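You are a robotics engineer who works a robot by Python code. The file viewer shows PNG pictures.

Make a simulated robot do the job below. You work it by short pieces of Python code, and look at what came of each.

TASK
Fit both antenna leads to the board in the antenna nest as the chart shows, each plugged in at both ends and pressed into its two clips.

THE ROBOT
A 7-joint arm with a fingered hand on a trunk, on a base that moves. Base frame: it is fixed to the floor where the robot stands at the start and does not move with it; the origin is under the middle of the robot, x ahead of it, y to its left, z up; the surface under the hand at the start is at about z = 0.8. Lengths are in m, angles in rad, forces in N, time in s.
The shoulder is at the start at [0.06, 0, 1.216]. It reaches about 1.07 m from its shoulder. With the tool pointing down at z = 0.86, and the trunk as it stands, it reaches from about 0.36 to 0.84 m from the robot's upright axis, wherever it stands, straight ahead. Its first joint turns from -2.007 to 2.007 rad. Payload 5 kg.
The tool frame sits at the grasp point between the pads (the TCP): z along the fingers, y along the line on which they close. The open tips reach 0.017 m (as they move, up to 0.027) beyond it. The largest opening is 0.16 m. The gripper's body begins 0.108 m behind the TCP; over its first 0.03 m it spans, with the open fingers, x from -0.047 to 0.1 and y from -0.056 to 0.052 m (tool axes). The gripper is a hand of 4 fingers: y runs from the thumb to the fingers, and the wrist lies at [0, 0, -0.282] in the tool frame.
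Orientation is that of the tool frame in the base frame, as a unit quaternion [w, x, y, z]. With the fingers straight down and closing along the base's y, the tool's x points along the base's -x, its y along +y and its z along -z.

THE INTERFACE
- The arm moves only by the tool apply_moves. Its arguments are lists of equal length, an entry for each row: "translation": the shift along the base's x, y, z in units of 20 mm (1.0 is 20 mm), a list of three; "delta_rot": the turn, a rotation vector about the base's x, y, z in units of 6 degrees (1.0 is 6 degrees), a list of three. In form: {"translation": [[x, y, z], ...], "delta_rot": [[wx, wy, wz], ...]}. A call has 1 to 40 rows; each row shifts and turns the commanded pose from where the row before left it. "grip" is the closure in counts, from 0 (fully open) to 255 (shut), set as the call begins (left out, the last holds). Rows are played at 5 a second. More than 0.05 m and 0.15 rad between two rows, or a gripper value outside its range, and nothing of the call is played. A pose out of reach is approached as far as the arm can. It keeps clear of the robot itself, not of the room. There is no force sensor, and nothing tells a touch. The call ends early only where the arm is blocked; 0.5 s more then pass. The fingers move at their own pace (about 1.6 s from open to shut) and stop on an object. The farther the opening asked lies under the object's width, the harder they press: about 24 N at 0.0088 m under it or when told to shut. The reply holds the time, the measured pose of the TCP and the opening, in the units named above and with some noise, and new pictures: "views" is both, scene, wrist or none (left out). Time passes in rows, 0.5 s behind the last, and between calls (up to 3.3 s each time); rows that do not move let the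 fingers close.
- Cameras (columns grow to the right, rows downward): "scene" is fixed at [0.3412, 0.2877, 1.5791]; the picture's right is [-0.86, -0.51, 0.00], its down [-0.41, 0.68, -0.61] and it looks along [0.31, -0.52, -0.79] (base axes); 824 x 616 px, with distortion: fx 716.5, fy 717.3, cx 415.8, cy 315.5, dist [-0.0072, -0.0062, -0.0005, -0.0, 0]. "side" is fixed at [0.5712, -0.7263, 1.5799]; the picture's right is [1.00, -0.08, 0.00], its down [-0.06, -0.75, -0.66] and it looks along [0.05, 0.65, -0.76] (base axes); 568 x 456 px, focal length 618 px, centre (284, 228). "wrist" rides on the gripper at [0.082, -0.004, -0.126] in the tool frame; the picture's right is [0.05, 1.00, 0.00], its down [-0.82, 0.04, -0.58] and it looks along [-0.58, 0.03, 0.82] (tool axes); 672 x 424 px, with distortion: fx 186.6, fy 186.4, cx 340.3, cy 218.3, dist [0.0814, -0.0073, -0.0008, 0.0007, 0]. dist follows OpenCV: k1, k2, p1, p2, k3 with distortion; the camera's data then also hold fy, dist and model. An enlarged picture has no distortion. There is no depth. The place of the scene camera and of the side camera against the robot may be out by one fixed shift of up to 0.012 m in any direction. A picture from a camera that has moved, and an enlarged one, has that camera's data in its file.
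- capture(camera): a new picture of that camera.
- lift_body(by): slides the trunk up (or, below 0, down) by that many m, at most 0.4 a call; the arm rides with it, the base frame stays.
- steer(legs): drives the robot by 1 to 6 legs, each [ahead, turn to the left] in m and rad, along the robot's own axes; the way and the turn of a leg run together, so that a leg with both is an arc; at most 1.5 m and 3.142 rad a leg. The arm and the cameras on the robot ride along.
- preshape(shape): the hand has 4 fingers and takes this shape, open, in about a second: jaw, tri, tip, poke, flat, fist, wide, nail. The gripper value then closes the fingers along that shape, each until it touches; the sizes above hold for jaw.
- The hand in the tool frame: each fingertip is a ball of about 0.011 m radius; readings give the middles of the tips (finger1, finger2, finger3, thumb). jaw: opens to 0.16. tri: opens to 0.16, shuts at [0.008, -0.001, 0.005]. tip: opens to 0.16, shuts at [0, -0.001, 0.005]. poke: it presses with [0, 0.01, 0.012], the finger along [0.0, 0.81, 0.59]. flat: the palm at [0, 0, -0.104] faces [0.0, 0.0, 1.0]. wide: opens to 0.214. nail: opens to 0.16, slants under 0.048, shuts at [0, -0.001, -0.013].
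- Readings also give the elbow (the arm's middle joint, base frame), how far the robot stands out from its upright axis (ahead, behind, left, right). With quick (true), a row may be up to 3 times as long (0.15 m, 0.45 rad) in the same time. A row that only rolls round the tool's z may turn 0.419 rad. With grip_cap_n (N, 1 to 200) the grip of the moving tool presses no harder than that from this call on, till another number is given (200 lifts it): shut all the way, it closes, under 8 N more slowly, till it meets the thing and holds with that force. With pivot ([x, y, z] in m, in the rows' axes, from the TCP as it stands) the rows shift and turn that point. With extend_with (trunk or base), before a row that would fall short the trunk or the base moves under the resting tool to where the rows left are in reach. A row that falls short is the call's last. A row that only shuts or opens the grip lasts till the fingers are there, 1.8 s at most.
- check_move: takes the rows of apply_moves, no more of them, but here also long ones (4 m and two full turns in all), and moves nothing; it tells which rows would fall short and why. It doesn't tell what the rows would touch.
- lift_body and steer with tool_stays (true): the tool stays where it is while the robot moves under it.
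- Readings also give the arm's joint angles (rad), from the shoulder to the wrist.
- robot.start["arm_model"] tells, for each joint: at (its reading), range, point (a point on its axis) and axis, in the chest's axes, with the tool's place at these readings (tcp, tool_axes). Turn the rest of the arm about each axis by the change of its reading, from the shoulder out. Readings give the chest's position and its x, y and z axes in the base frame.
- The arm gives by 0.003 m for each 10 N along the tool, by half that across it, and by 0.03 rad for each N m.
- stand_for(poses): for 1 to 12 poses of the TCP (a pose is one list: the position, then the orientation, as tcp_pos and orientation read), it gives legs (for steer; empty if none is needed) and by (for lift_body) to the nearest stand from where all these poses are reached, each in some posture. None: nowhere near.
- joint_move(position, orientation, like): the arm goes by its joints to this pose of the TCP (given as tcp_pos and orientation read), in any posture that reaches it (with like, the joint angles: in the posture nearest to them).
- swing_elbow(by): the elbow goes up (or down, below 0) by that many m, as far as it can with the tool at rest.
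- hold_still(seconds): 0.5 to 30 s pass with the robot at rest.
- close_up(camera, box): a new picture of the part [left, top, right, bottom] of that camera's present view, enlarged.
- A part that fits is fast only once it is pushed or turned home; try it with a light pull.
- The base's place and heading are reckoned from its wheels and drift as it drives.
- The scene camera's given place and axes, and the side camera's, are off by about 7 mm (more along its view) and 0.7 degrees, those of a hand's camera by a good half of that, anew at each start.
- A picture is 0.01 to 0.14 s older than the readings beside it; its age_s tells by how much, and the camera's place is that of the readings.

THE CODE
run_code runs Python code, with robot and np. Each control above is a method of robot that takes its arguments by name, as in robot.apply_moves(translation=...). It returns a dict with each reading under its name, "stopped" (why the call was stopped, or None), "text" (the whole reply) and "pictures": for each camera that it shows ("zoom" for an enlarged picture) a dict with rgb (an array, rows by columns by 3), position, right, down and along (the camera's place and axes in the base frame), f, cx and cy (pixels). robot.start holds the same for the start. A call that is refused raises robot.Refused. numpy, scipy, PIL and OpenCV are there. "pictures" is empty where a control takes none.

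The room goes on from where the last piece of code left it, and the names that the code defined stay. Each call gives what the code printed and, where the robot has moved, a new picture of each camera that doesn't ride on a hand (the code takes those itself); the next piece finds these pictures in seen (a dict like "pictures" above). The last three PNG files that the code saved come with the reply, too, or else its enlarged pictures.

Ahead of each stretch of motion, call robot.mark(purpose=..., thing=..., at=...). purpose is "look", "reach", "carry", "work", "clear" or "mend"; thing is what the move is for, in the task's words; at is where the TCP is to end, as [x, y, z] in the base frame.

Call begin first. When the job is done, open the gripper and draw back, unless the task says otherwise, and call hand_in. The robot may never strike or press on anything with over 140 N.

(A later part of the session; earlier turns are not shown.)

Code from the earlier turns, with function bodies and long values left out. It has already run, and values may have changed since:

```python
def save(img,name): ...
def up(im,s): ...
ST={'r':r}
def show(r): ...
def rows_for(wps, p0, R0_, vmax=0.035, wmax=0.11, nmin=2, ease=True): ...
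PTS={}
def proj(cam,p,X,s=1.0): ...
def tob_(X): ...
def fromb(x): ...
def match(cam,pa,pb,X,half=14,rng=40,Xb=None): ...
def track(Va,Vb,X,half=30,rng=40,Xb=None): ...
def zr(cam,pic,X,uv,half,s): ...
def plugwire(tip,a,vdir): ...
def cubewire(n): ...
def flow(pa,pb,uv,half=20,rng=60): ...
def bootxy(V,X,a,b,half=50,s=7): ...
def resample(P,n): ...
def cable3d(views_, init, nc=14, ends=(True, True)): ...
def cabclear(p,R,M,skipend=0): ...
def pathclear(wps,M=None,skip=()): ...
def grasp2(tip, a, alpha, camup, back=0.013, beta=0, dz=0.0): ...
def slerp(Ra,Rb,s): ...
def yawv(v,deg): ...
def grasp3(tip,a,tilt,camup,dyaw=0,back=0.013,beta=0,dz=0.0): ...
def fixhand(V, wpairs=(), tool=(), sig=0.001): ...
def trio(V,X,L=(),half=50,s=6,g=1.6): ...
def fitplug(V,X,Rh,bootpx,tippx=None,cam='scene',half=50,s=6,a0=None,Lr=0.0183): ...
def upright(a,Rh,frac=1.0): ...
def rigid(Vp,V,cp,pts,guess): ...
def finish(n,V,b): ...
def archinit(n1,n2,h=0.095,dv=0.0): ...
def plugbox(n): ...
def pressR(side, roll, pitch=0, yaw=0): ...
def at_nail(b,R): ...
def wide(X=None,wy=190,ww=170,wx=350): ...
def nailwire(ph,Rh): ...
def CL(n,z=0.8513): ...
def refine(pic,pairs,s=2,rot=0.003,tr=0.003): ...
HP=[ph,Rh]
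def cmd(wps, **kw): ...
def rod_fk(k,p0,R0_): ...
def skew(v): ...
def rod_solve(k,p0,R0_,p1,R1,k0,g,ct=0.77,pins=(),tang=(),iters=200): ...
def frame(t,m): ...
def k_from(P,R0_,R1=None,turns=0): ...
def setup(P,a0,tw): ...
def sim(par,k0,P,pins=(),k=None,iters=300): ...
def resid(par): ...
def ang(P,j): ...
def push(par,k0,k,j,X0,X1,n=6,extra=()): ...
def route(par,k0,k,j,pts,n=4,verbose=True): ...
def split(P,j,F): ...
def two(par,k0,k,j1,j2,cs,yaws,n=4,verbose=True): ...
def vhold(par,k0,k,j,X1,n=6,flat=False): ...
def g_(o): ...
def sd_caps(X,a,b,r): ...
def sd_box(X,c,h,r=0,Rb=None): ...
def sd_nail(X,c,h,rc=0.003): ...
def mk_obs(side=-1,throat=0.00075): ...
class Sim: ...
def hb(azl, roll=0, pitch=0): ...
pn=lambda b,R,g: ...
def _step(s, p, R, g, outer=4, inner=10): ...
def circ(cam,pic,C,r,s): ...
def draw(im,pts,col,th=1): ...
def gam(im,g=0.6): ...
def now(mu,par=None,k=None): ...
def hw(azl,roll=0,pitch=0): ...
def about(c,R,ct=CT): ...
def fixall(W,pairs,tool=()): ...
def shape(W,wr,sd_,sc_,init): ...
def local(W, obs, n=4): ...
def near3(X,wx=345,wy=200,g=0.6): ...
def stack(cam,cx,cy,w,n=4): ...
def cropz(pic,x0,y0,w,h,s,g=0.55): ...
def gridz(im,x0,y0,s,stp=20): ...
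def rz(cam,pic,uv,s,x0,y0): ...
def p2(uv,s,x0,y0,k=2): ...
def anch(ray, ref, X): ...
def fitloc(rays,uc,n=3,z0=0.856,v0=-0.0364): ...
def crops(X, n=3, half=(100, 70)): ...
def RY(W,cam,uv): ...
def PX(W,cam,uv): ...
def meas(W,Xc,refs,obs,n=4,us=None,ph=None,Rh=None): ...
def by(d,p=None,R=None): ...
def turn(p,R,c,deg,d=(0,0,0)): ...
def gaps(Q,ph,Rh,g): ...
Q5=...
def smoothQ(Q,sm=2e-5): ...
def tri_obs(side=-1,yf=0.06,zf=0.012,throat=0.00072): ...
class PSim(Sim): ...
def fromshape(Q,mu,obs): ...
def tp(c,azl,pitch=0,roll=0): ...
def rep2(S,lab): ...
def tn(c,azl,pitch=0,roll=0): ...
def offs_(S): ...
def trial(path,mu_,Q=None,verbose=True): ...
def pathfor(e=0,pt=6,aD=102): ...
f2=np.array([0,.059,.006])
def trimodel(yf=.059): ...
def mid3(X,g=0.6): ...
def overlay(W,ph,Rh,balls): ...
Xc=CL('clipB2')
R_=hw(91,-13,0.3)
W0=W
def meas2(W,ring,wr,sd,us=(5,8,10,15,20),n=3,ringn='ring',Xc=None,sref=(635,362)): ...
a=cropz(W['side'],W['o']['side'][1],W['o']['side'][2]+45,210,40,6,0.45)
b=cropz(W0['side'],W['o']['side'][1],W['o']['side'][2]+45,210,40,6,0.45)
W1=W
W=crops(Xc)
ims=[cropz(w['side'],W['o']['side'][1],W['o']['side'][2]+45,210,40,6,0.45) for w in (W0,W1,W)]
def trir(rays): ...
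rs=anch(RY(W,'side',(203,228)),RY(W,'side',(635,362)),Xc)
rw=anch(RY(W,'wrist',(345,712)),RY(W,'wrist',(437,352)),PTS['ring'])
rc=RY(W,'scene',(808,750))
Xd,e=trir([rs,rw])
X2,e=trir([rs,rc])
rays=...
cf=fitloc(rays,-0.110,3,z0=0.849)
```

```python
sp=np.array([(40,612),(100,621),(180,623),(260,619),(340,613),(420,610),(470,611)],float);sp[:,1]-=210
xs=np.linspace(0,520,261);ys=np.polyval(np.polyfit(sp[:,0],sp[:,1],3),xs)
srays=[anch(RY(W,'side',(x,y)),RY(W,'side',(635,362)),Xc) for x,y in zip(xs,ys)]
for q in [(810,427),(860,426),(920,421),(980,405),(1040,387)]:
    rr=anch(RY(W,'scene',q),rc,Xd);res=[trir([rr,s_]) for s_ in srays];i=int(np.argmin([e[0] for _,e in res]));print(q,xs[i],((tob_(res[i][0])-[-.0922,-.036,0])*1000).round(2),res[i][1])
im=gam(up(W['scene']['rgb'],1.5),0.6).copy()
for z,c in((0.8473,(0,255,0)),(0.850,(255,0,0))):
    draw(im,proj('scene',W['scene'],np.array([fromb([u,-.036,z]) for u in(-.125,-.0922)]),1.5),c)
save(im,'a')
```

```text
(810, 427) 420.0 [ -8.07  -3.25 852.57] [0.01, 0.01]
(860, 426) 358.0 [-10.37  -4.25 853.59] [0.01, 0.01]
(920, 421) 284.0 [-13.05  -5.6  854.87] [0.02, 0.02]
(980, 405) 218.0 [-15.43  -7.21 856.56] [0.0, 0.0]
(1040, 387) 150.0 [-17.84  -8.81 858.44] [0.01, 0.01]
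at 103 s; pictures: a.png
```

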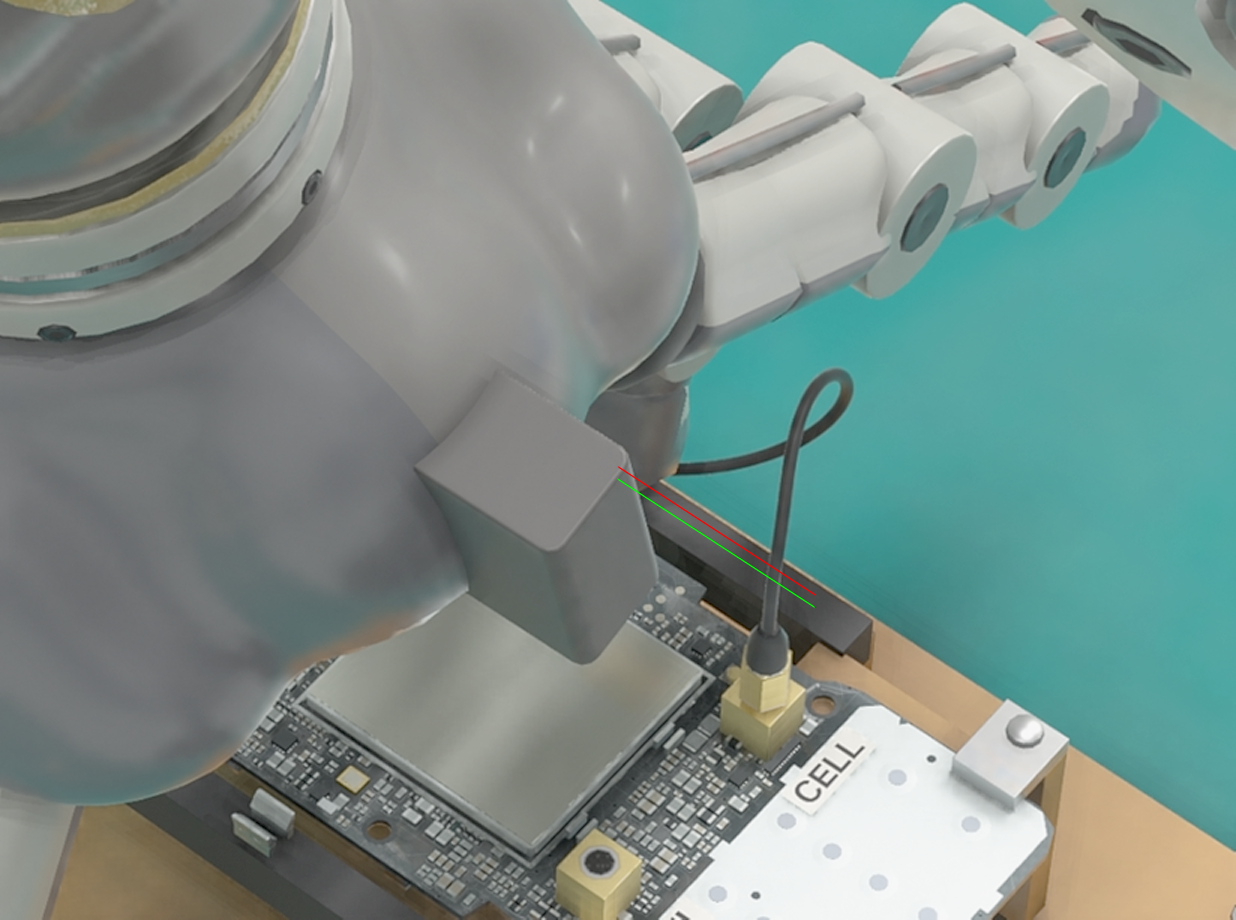

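```python
W2=W
tg=about([-92.2,-35.8,867.0],R_,f2)
robot.mark(purpose='clear',thing='black lead in its near clip',at=tg[0].round(4).tolist())
r=cmd([tg],vmax=0.004)
W=crops(Xc)
```

```text
t 104.5 stopped None tcp [0.6073, -0.1311, 0.8592] q [0.113, 0.992, -0.056, -0.002] open 0.0972 
 tips [[0.03, 0.0587, 0.0066], [0.0003, 0.0581, 0.0059], [-0.0302, 0.1247, -0.0151], [-0.0008, -0.061, 0.0047]] 
 joints [-0.309, 0.932, -0.565, 1.747, 0.229, 0.681, 1.114] chest [-0.0007, 0.0001, 1.2155]
at 105 s; pictures: scene, side, a.png, b.png, c.png
```

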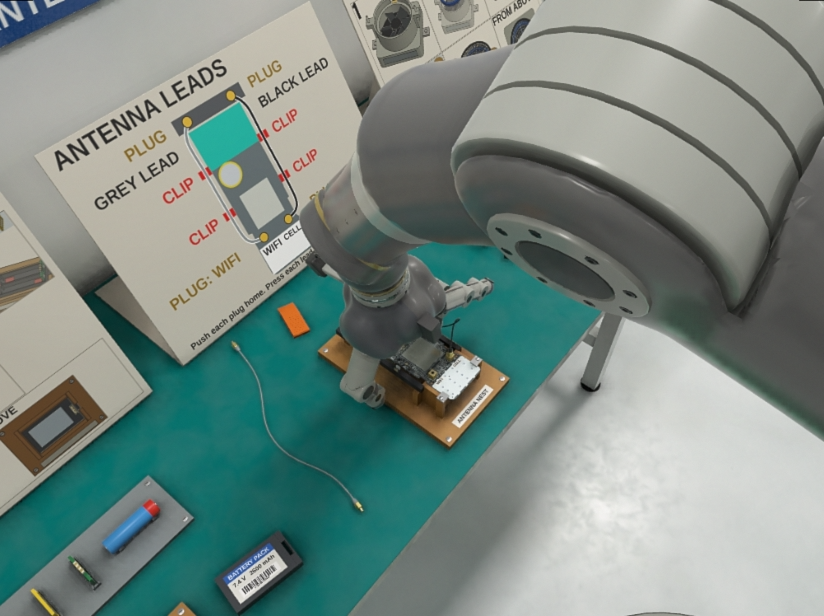

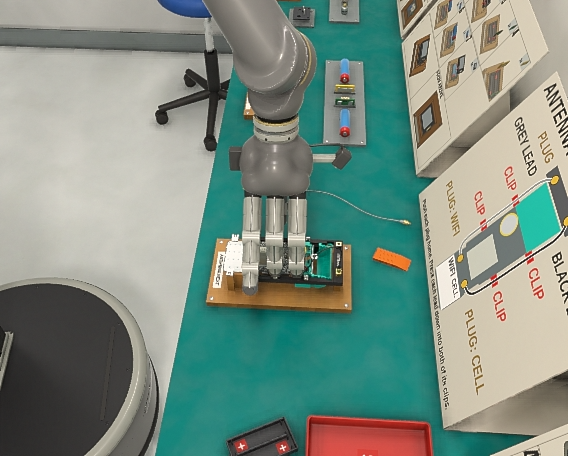

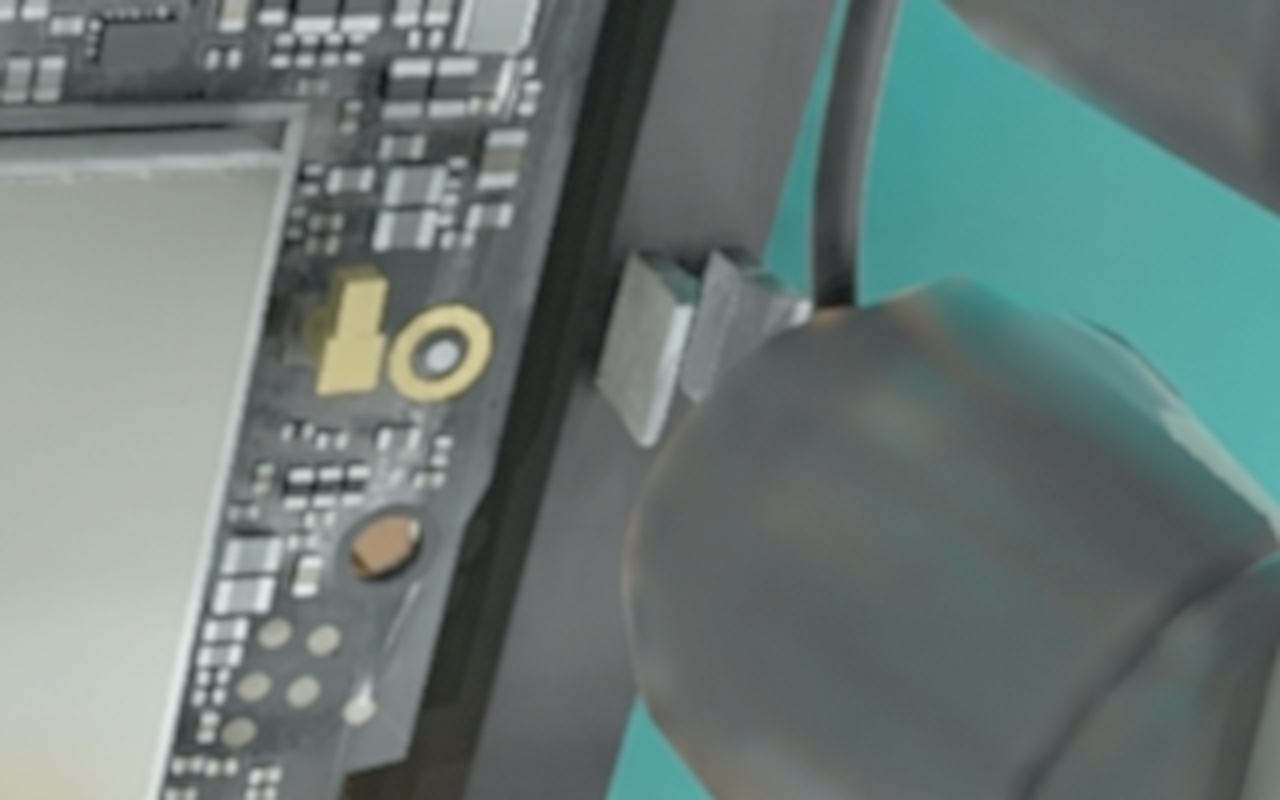

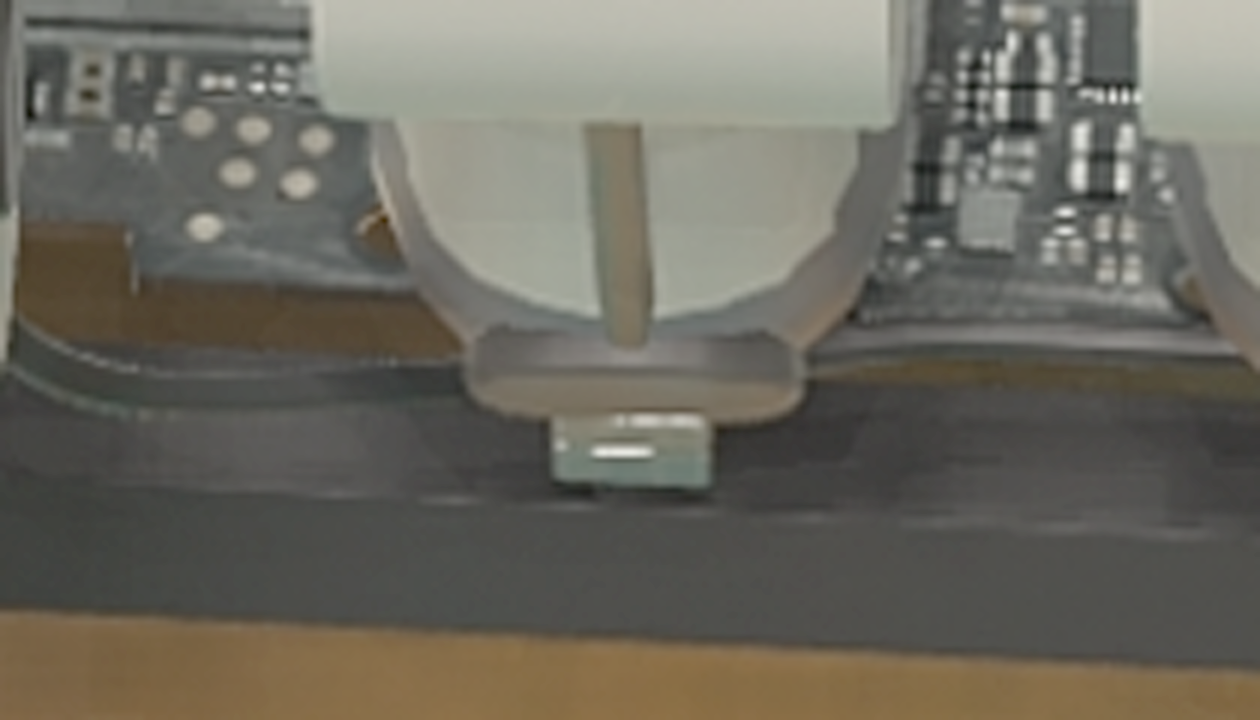

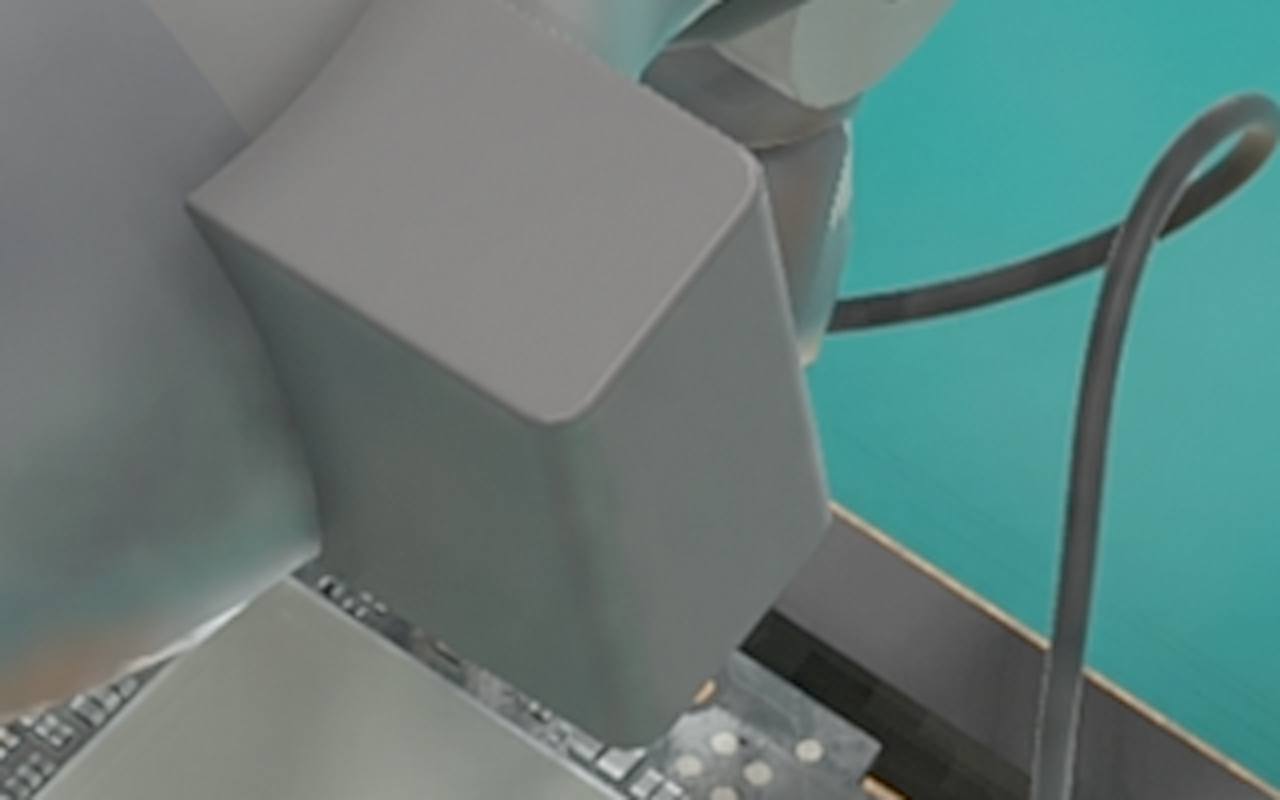

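```python
Z=np.zeros(3)
wps=[by([0,0,25]),(fromb([-.092,.012,.935]),hw(102,-5,0)),(fromb([-.090,-.040,.955]),hw(180,0,0))]
T_,W_=rows_for(wps,HP[0],HP[1],0.02,0.12)
c=robot.check_move(translation=T_,delta_rot=W_);print(len(T_),c['text'][:400])
robot.mark(purpose='mend',thing='black lead into its near clip',at=wps[-1][0].round(4).tolist())
r=cmd(wps,vmax=0.02,wmax=0.12)
r=robot.preshape(shape='tip');ST['r']=r;show(r)
V=wide(fromb([-0.08,-0.035,0.875]),wy=205,ww=170,wx=340)
```

```text
Traceback (most recent call last):
  File "code140", line 3, in <module>
    T_,W_=rows_for(wps,HP[0],HP[1],0.02,0.12)
          ~~~~~~~~^^^^^^^^^^^^^^^^^^^^^^^^^^^
  File "code8", line 11, in rows_for
    rv=[Rot.from_matrix(Rs[i+1]@Rs[i].T).as_rotvec() for i in range(len(wps))]
        ~~~~~~~~~~~~~~~^^^^^^^^^^^^^^^^^
ValueError: Non-positive determinant (left-handed or null coordinate frame) in rotation matrix 0: [[ 0.9903 -0.1186  0.0051]
 [ 0.071  -0.0085  0.0004]
 [ 0.      0.      0.    ]].
at 105 s; pictures: none, as the robot has not moved
```

```python
Z=np.array([0,0,1.])
print(np.abs(hw(91,-13,0.3)-HP[1]).max())
```

```text
0.0
at 105 s; pictures: none, as the robot has not moved
```

```python
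wps=[by([0,0,25]),(fromb([-.092,.012,.935]),hw(102,-5,0)),(fromb([-.090,-.040,.955]),hw(180,0,0))]
T_,W_=rows_for(wps,HP[0],HP[1],0.02,0.12)
c=robot.check_move(translation=T_,delta_rot=W_);print(len(T_),c['text'][:400])
robot.mark(purpose='mend',thing='black lead into its near clip',at=wps[-1][0].round(4).tolist())
r=cmd(wps,vmax=0.02,wmax=0.12)
r=robot.preshape(shape='tip');ST['r']=r;show(r)
V=wide(fromb([-0.08,-0.035,0.875]),wy=205,ww=170,wx=340)
```

```text
18 every row is in reach
fingertips at the last pose, as now bent (base frame): [[0.665, -0.172, 0.949], [0.66, -0.202, 0.949], [0.722, -0.241, 0.97], [0.542, -0.186, 0.95]]
t 108.7 stopped None tcp [0.6019, -0.1932, 0.9548] q [-0.001, 0.753, 0.658, 0.003] open 0.0975 
 tips [[0.03, 0.0587, 0.0066], [0.0003, 0.0581, 0.0059], [-0.0302, 0.1247, -0.0151], [0.0, -0.0611, 0.0044]] 
 joints [0.283, 0.681, -0.086, 1.695, -0.152, 0.897, -0.508] chest [-0.0009, 0.0001, 1.2156]
t 109.6 stopped None tcp [0.6019, -0.1932, 0.9548] q [-0.001, 0.754, 0.657, 0.003] open 0.1596 
 tips [[0.0305, 0.1207, -0.0096], [-0.0005, 0.0894, 0.0071], [-0.0302, 0.1247, -0.0151], [-0.0001, -0.0901, 0.0045]] 
 joints [0.281, 0.681, -0.086, 1.695, -0.15, 0.897, -0.508] chest [-0.0008, 0.0, 1.2156]
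at 110 s; pictures: scene, side, a.png, b.png, c.png
```

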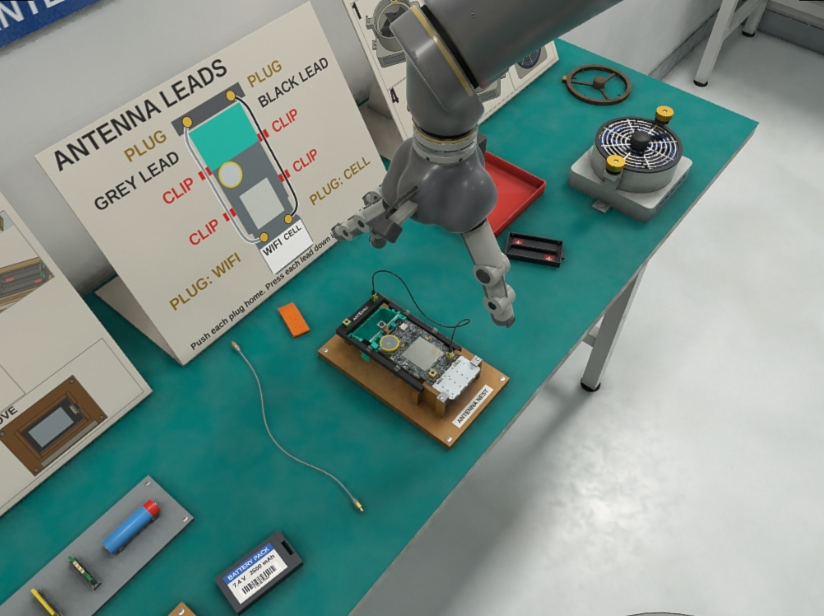

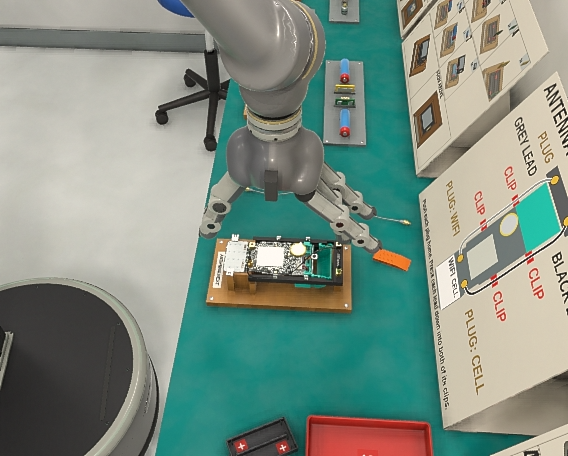

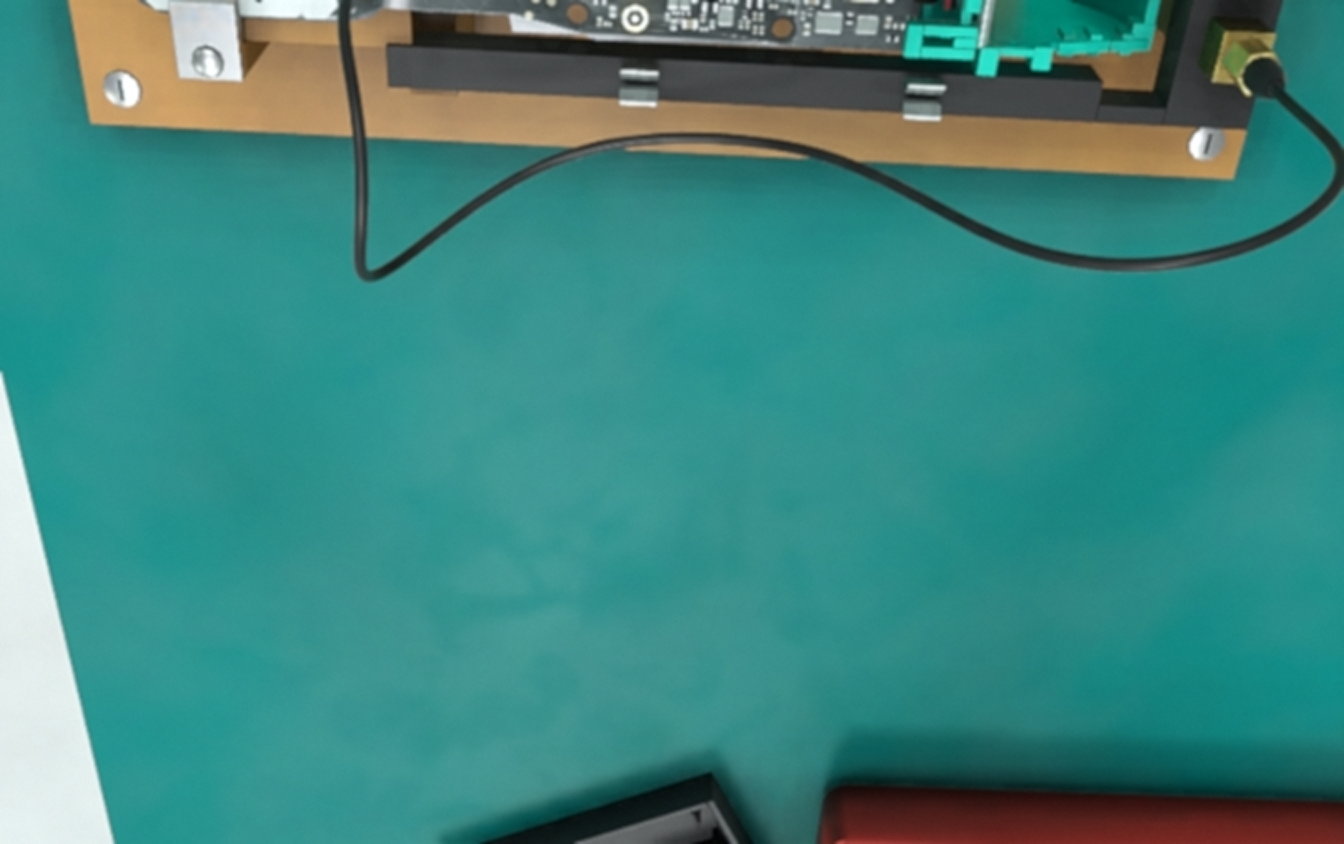

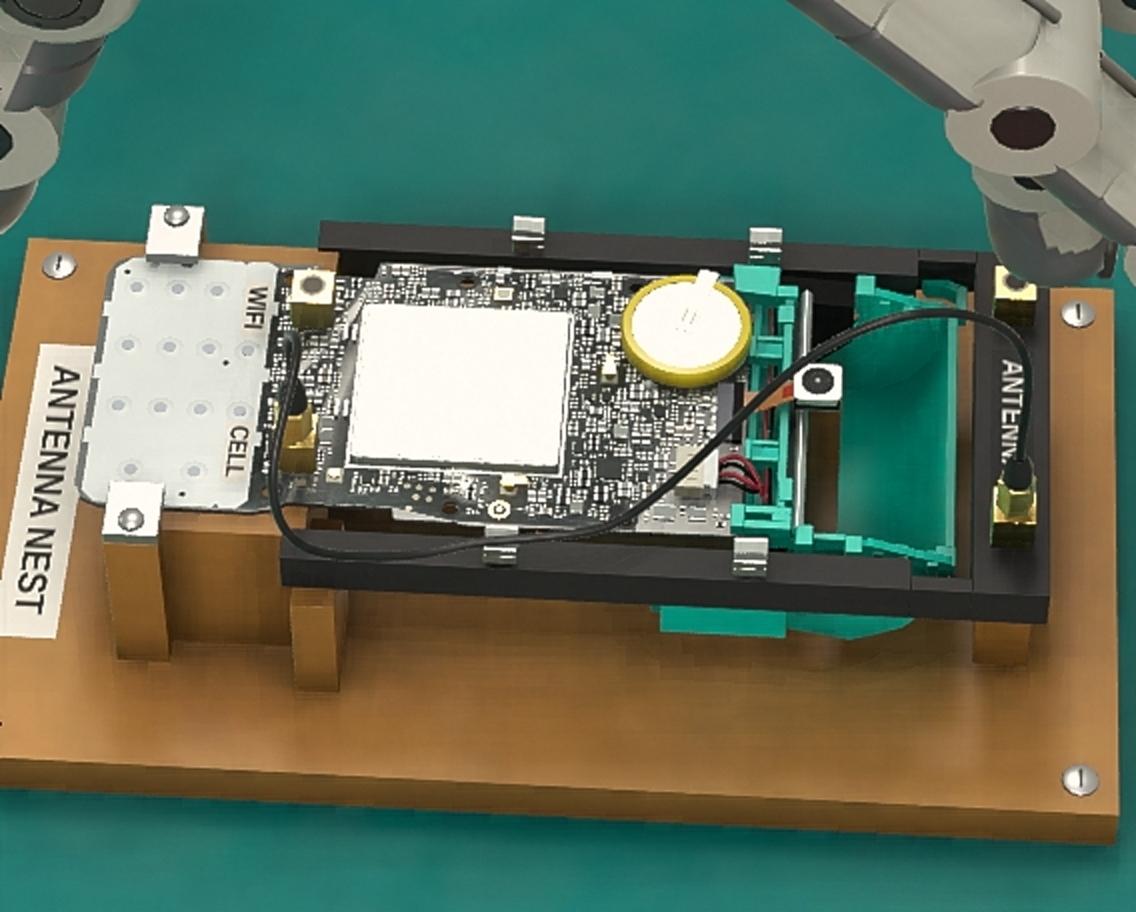

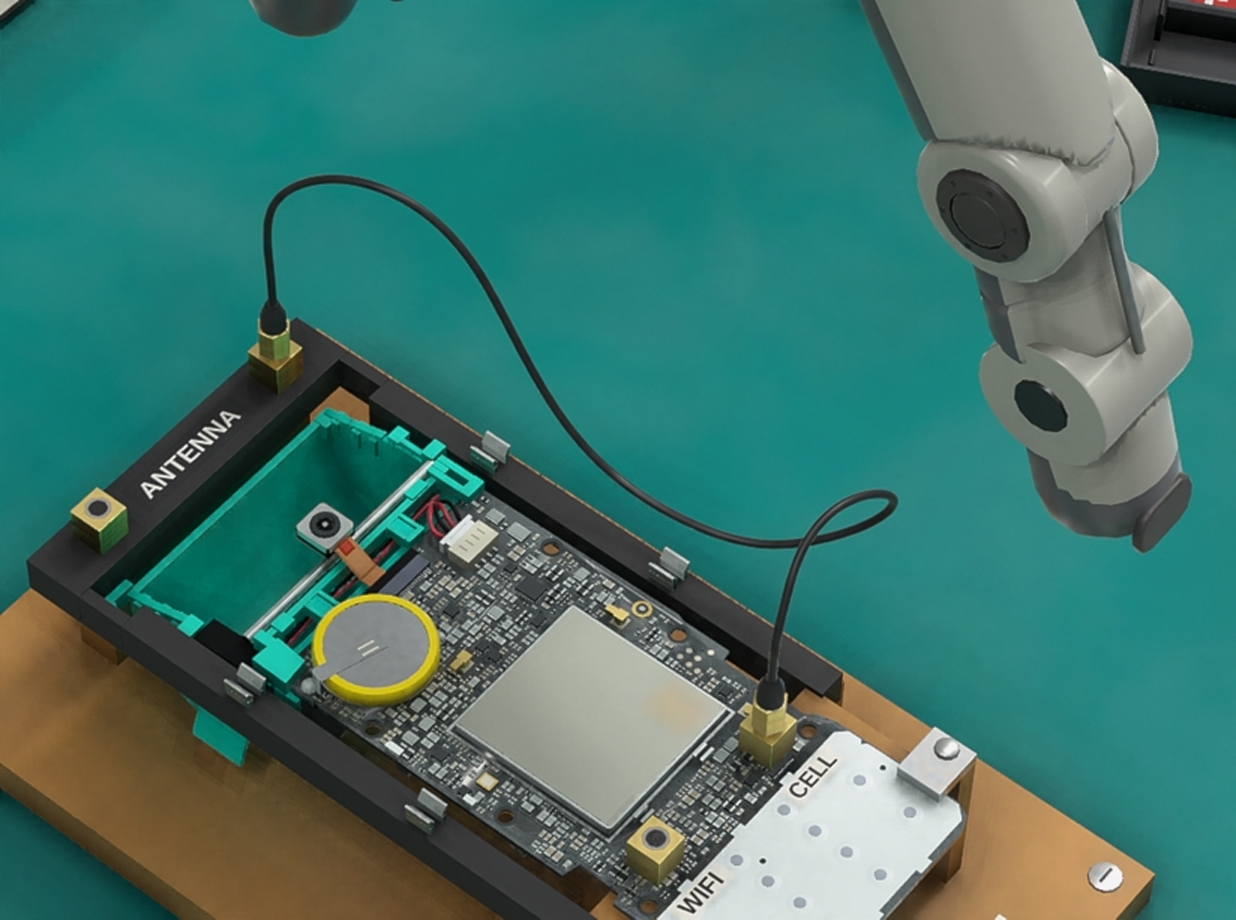

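```python
ph,Rh=fixall(V,[(CL('clipB2'),(639,93)),(CL('clipB1'),(924,106)),(PTS['scrBnear'],(122,88)),(PTS['scrBfar'],(1206,143)),(PTS['ring'],(635,18))])
wr=[[(345,5),(350,80),(360,160),(360,230),(370,276),(420,245),(470,208),(520,178),(580,152),(640,141),(700,138),(760,142),(820,156),(880,178),(940,210),(1000,240),(1060,258),(1130,265),(1200,258),(1270,236),(1325,200),(1340,160),(1310,120),(1278,92)]]
sd=[[(293,385),(292,345),(283,400),(274,460),(278,510),(300,542),(350,556),(420,553),(480,546),(540,539),(600,523),(650,497),(700,455),(750,405),(800,362),(860,326),(920,313),(980,318),(1015,345),(1027,390),(1022,455)]]
sc=[[(772,680),(778,630),(792,575),(815,528),(850,500),(885,494),(893,508),(860,528),(810,541),(760,543),(700,527),(650,500),(600,463),(560,415),(525,355),(495,300),(460,245),(420,208),(370,185),(325,179),(285,195),(268,235),(272,300)]]
Q6=shape(V,wr,sd,sc,np.array([fromb(q) for q in Q5]))
s=np.r_[0,np.cumsum(np.linalg.norm(np.diff(Q6,axis=0),axis=1))]
print(np.c_[s*1000,Q6*1000].round(1))
ims=[]
for cam,key,k,nm in(('wrist','fix',2,'a'),('side','side',2,'b'),('scene','scene',1.5,'c')):
    im=up(V[key]['rgb'],k).copy();draw(im,proj(cam,V[key],np.array([fromb(q) for q in Q6]),k),(255,0,0));save(im,nm)
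```

```text
hand fix mm [-3.01  1.43  0.96] [ 0.1 -2.2 -0.1 -2.5 -0.3  3.   0.2  0.  -0.   1.6]
hand - HP (board mm) [ 0.18  0.58 -0.01]
cable length 0.2707 rms 0.71
[[   0.  -131.1  -16.9  869.2]
 [   7.5 -131.6  -16.2  876.6]
 [  15.  -131.   -17.9  883.9]
 [  22.4 -129.7  -21.7  890.2]
 [  29.9 -128.4  -27.3  894.9]
 [  37.4 -128.   -34.4  897.2]
 [  44.8 -128.7  -41.8  896.3]
 [  52.3 -129.6  -48.2  892.7]
 [  59.8 -129.9  -52.9  886.9]
 [  67.3 -128.8  -55.3  879.9]
 [  74.7 -125.6  -55.1  873.1]
 [  82.2 -121.   -53.1  867.6]
 [  89.7 -115.5  -50.3  863.4]
 [  97.2 -109.3  -47.3  860.4]
 [ 104.7 -102.5  -44.7  858.5]
 [ 112.2  -95.3  -42.8  857.8]
 [ 119.8  -87.9  -41.4  858.1]
 [ 127.3  -80.6  -40.4  859.7]
 [ 134.8  -73.7  -39.6  862.5]
 [ 142.3  -67.6  -38.8  866.8]
 [ 149.8  -62.6  -38.2  872.3]
 [ 157.3  -58.2  -37.7  878.5]
 [ 164.8  -54.3  -37.5  884.9]
 [ 172.3  -50.4  -37.3  891.3]
 [ 179.9  -46.5  -37.   897.7]
 [ 187.4  -42.3  -36.5  903.9]
 [ 194.9  -37.2  -35.5  909.4]
 [ 202.4  -31.   -34.   913.3]
 [ 209.9  -24.   -32.1  915. ]
 [ 217.3  -16.9  -30.   914.2]
 [ 224.8  -10.4  -28.1  910.8]
 [ 232.3   -5.3  -26.6  905.5]
 [ 239.8   -2.1  -25.7  898.9]
 [ 247.3   -0.4  -25.3  891.6]
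 [ 254.8    0.2  -25.3  884.1]
 [ 262.3    0.3  -25.6  876.6]
 [ 269.9    0.1  -26.   869.1]]
at 110 s; pictures: a.png, b.png, c.png
```

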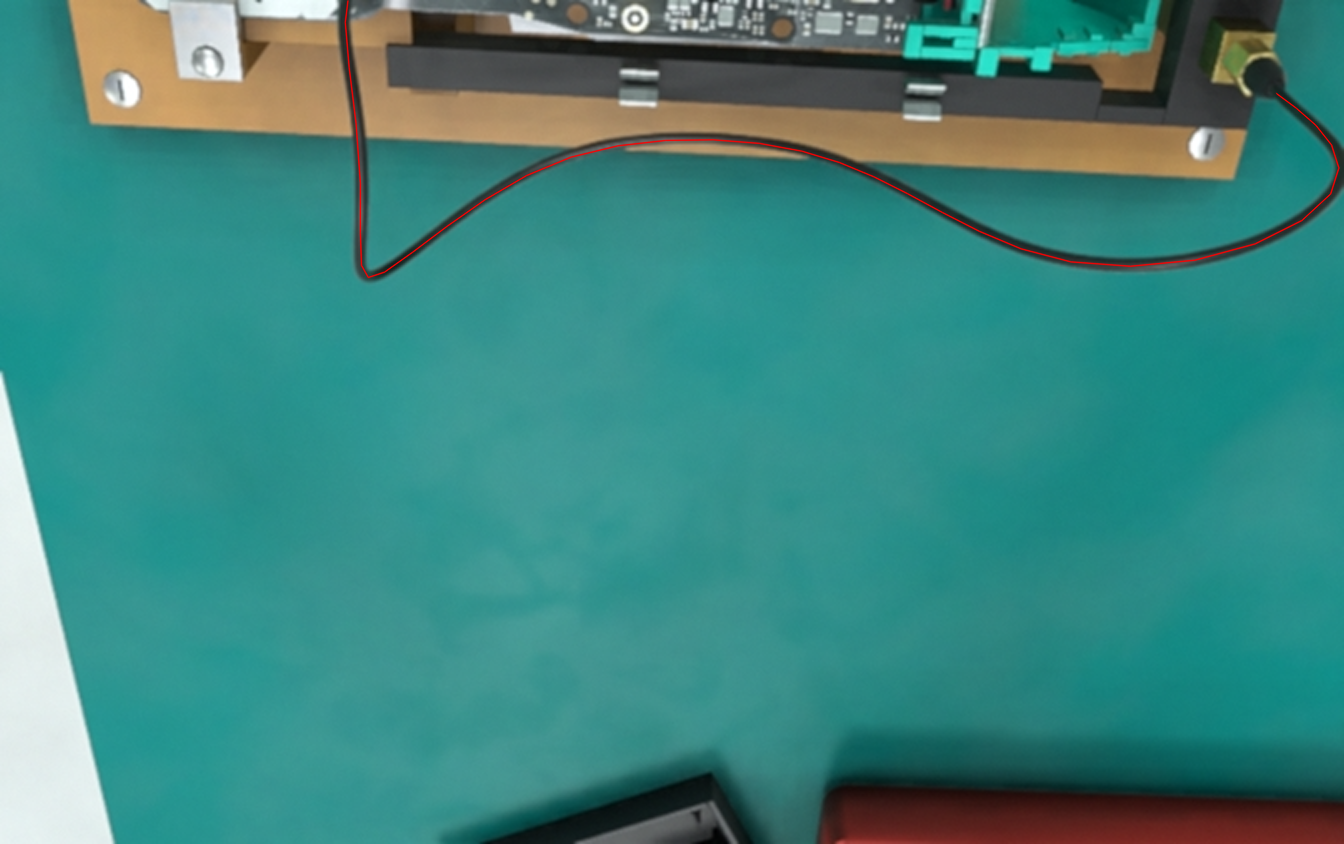

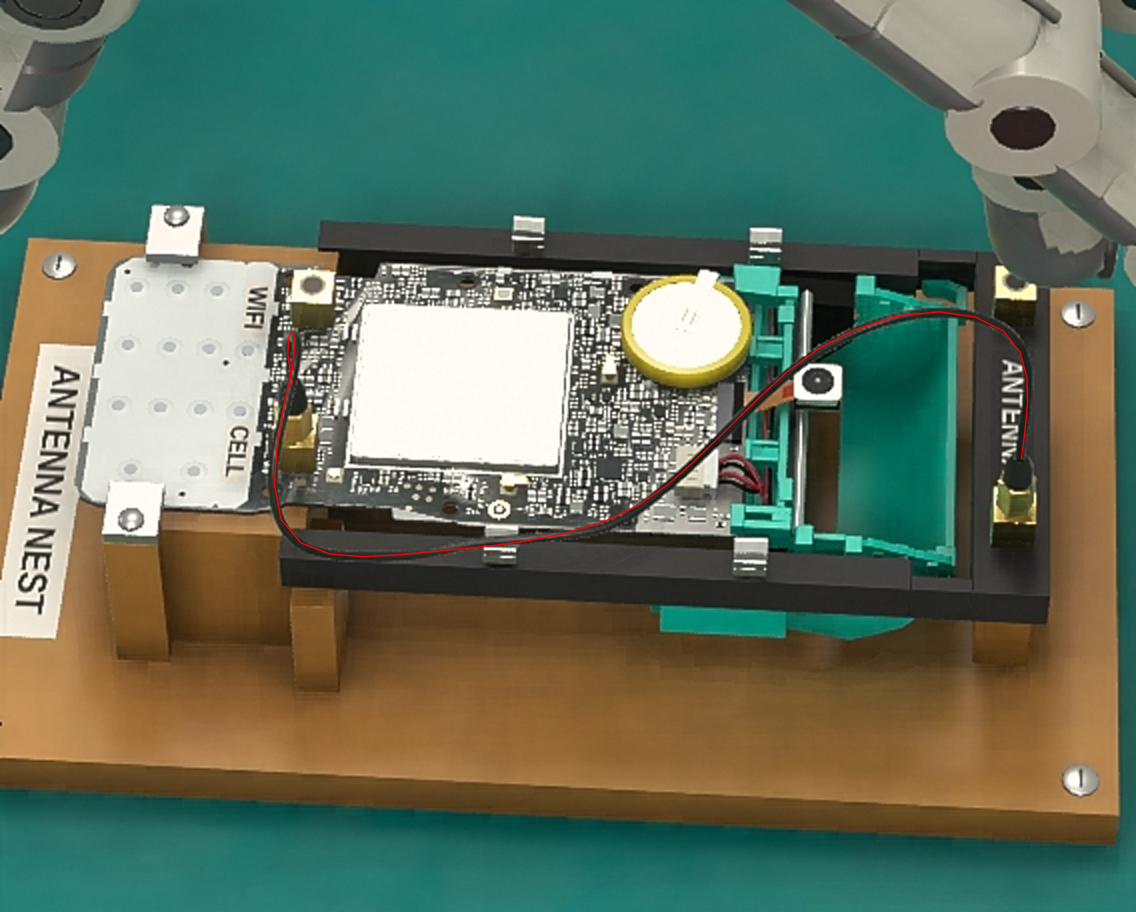

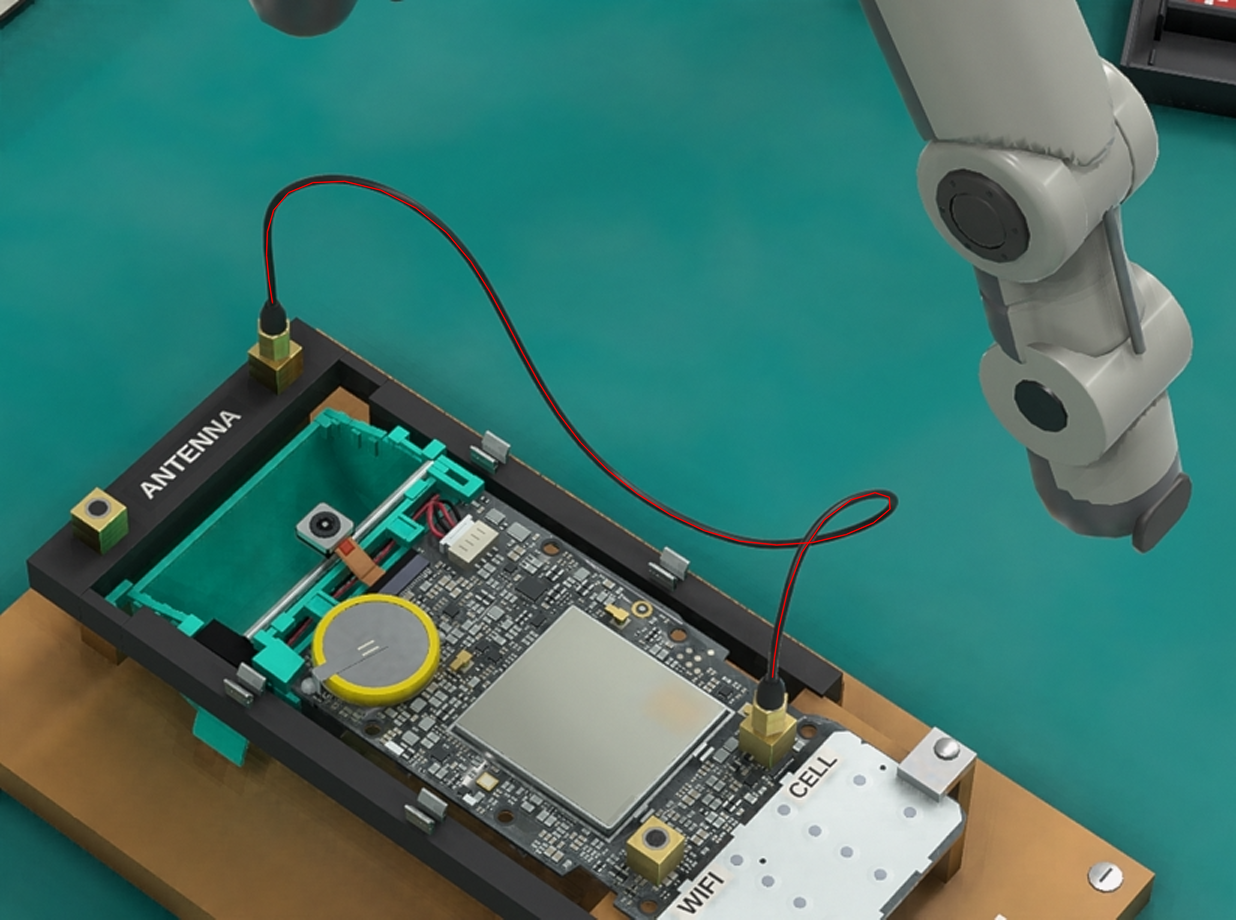

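```python
R0=hw(180,0,0)
wps=[(fromb([-.089,-.041,.945]),R0),(fromb([-.087,-.043,.925]),hw(184,0,0)),(fromb([-.086,-.043,.890]),hw(189,0,0))]
T1,W1_=rows_for(wps[:1],HP[0],HP[1],0.003,0.1,ease=False);T2,W2_=rows_for(wps[1:],wps[0][0],wps[0][1],0.011,0.1)
print(len(T1),len(T2))
robot.mark(purpose='reach',thing='black lead at its near clip',at=wps[-1][0].round(4).tolist())
r=robot.apply_moves(translation=T1+T2,delta_rot=W1_+W2_,grip=250,grip_cap_n=25);ST['r']=r;HP[0],HP[1]=np.array(wps[-1][0]),wps[-1][1];show(r)
V=near3(fromb([-0.088,-0.04,0.875]),wx=338,wy=205)
```

```text
4 8
t 112.5 stopped None tcp [0.6052, -0.1966, 0.8893] q [0.001, 0.7, 0.714, 0.0] open 0.0893 
 tips [[0.03, 0.1192, -0.0098], [0.0002, 0.0506, 0.0059], [-0.0302, 0.1247, -0.0151], [0.0, -0.0608, 0.0038]] 
 joints [0.314, 0.803, -0.042, 1.67, -0.155, 0.778, -0.602] chest [-0.0008, -0.0001, 1.2156]
at 113 s; pictures: scene, side, a.png, b.png, c.png
```

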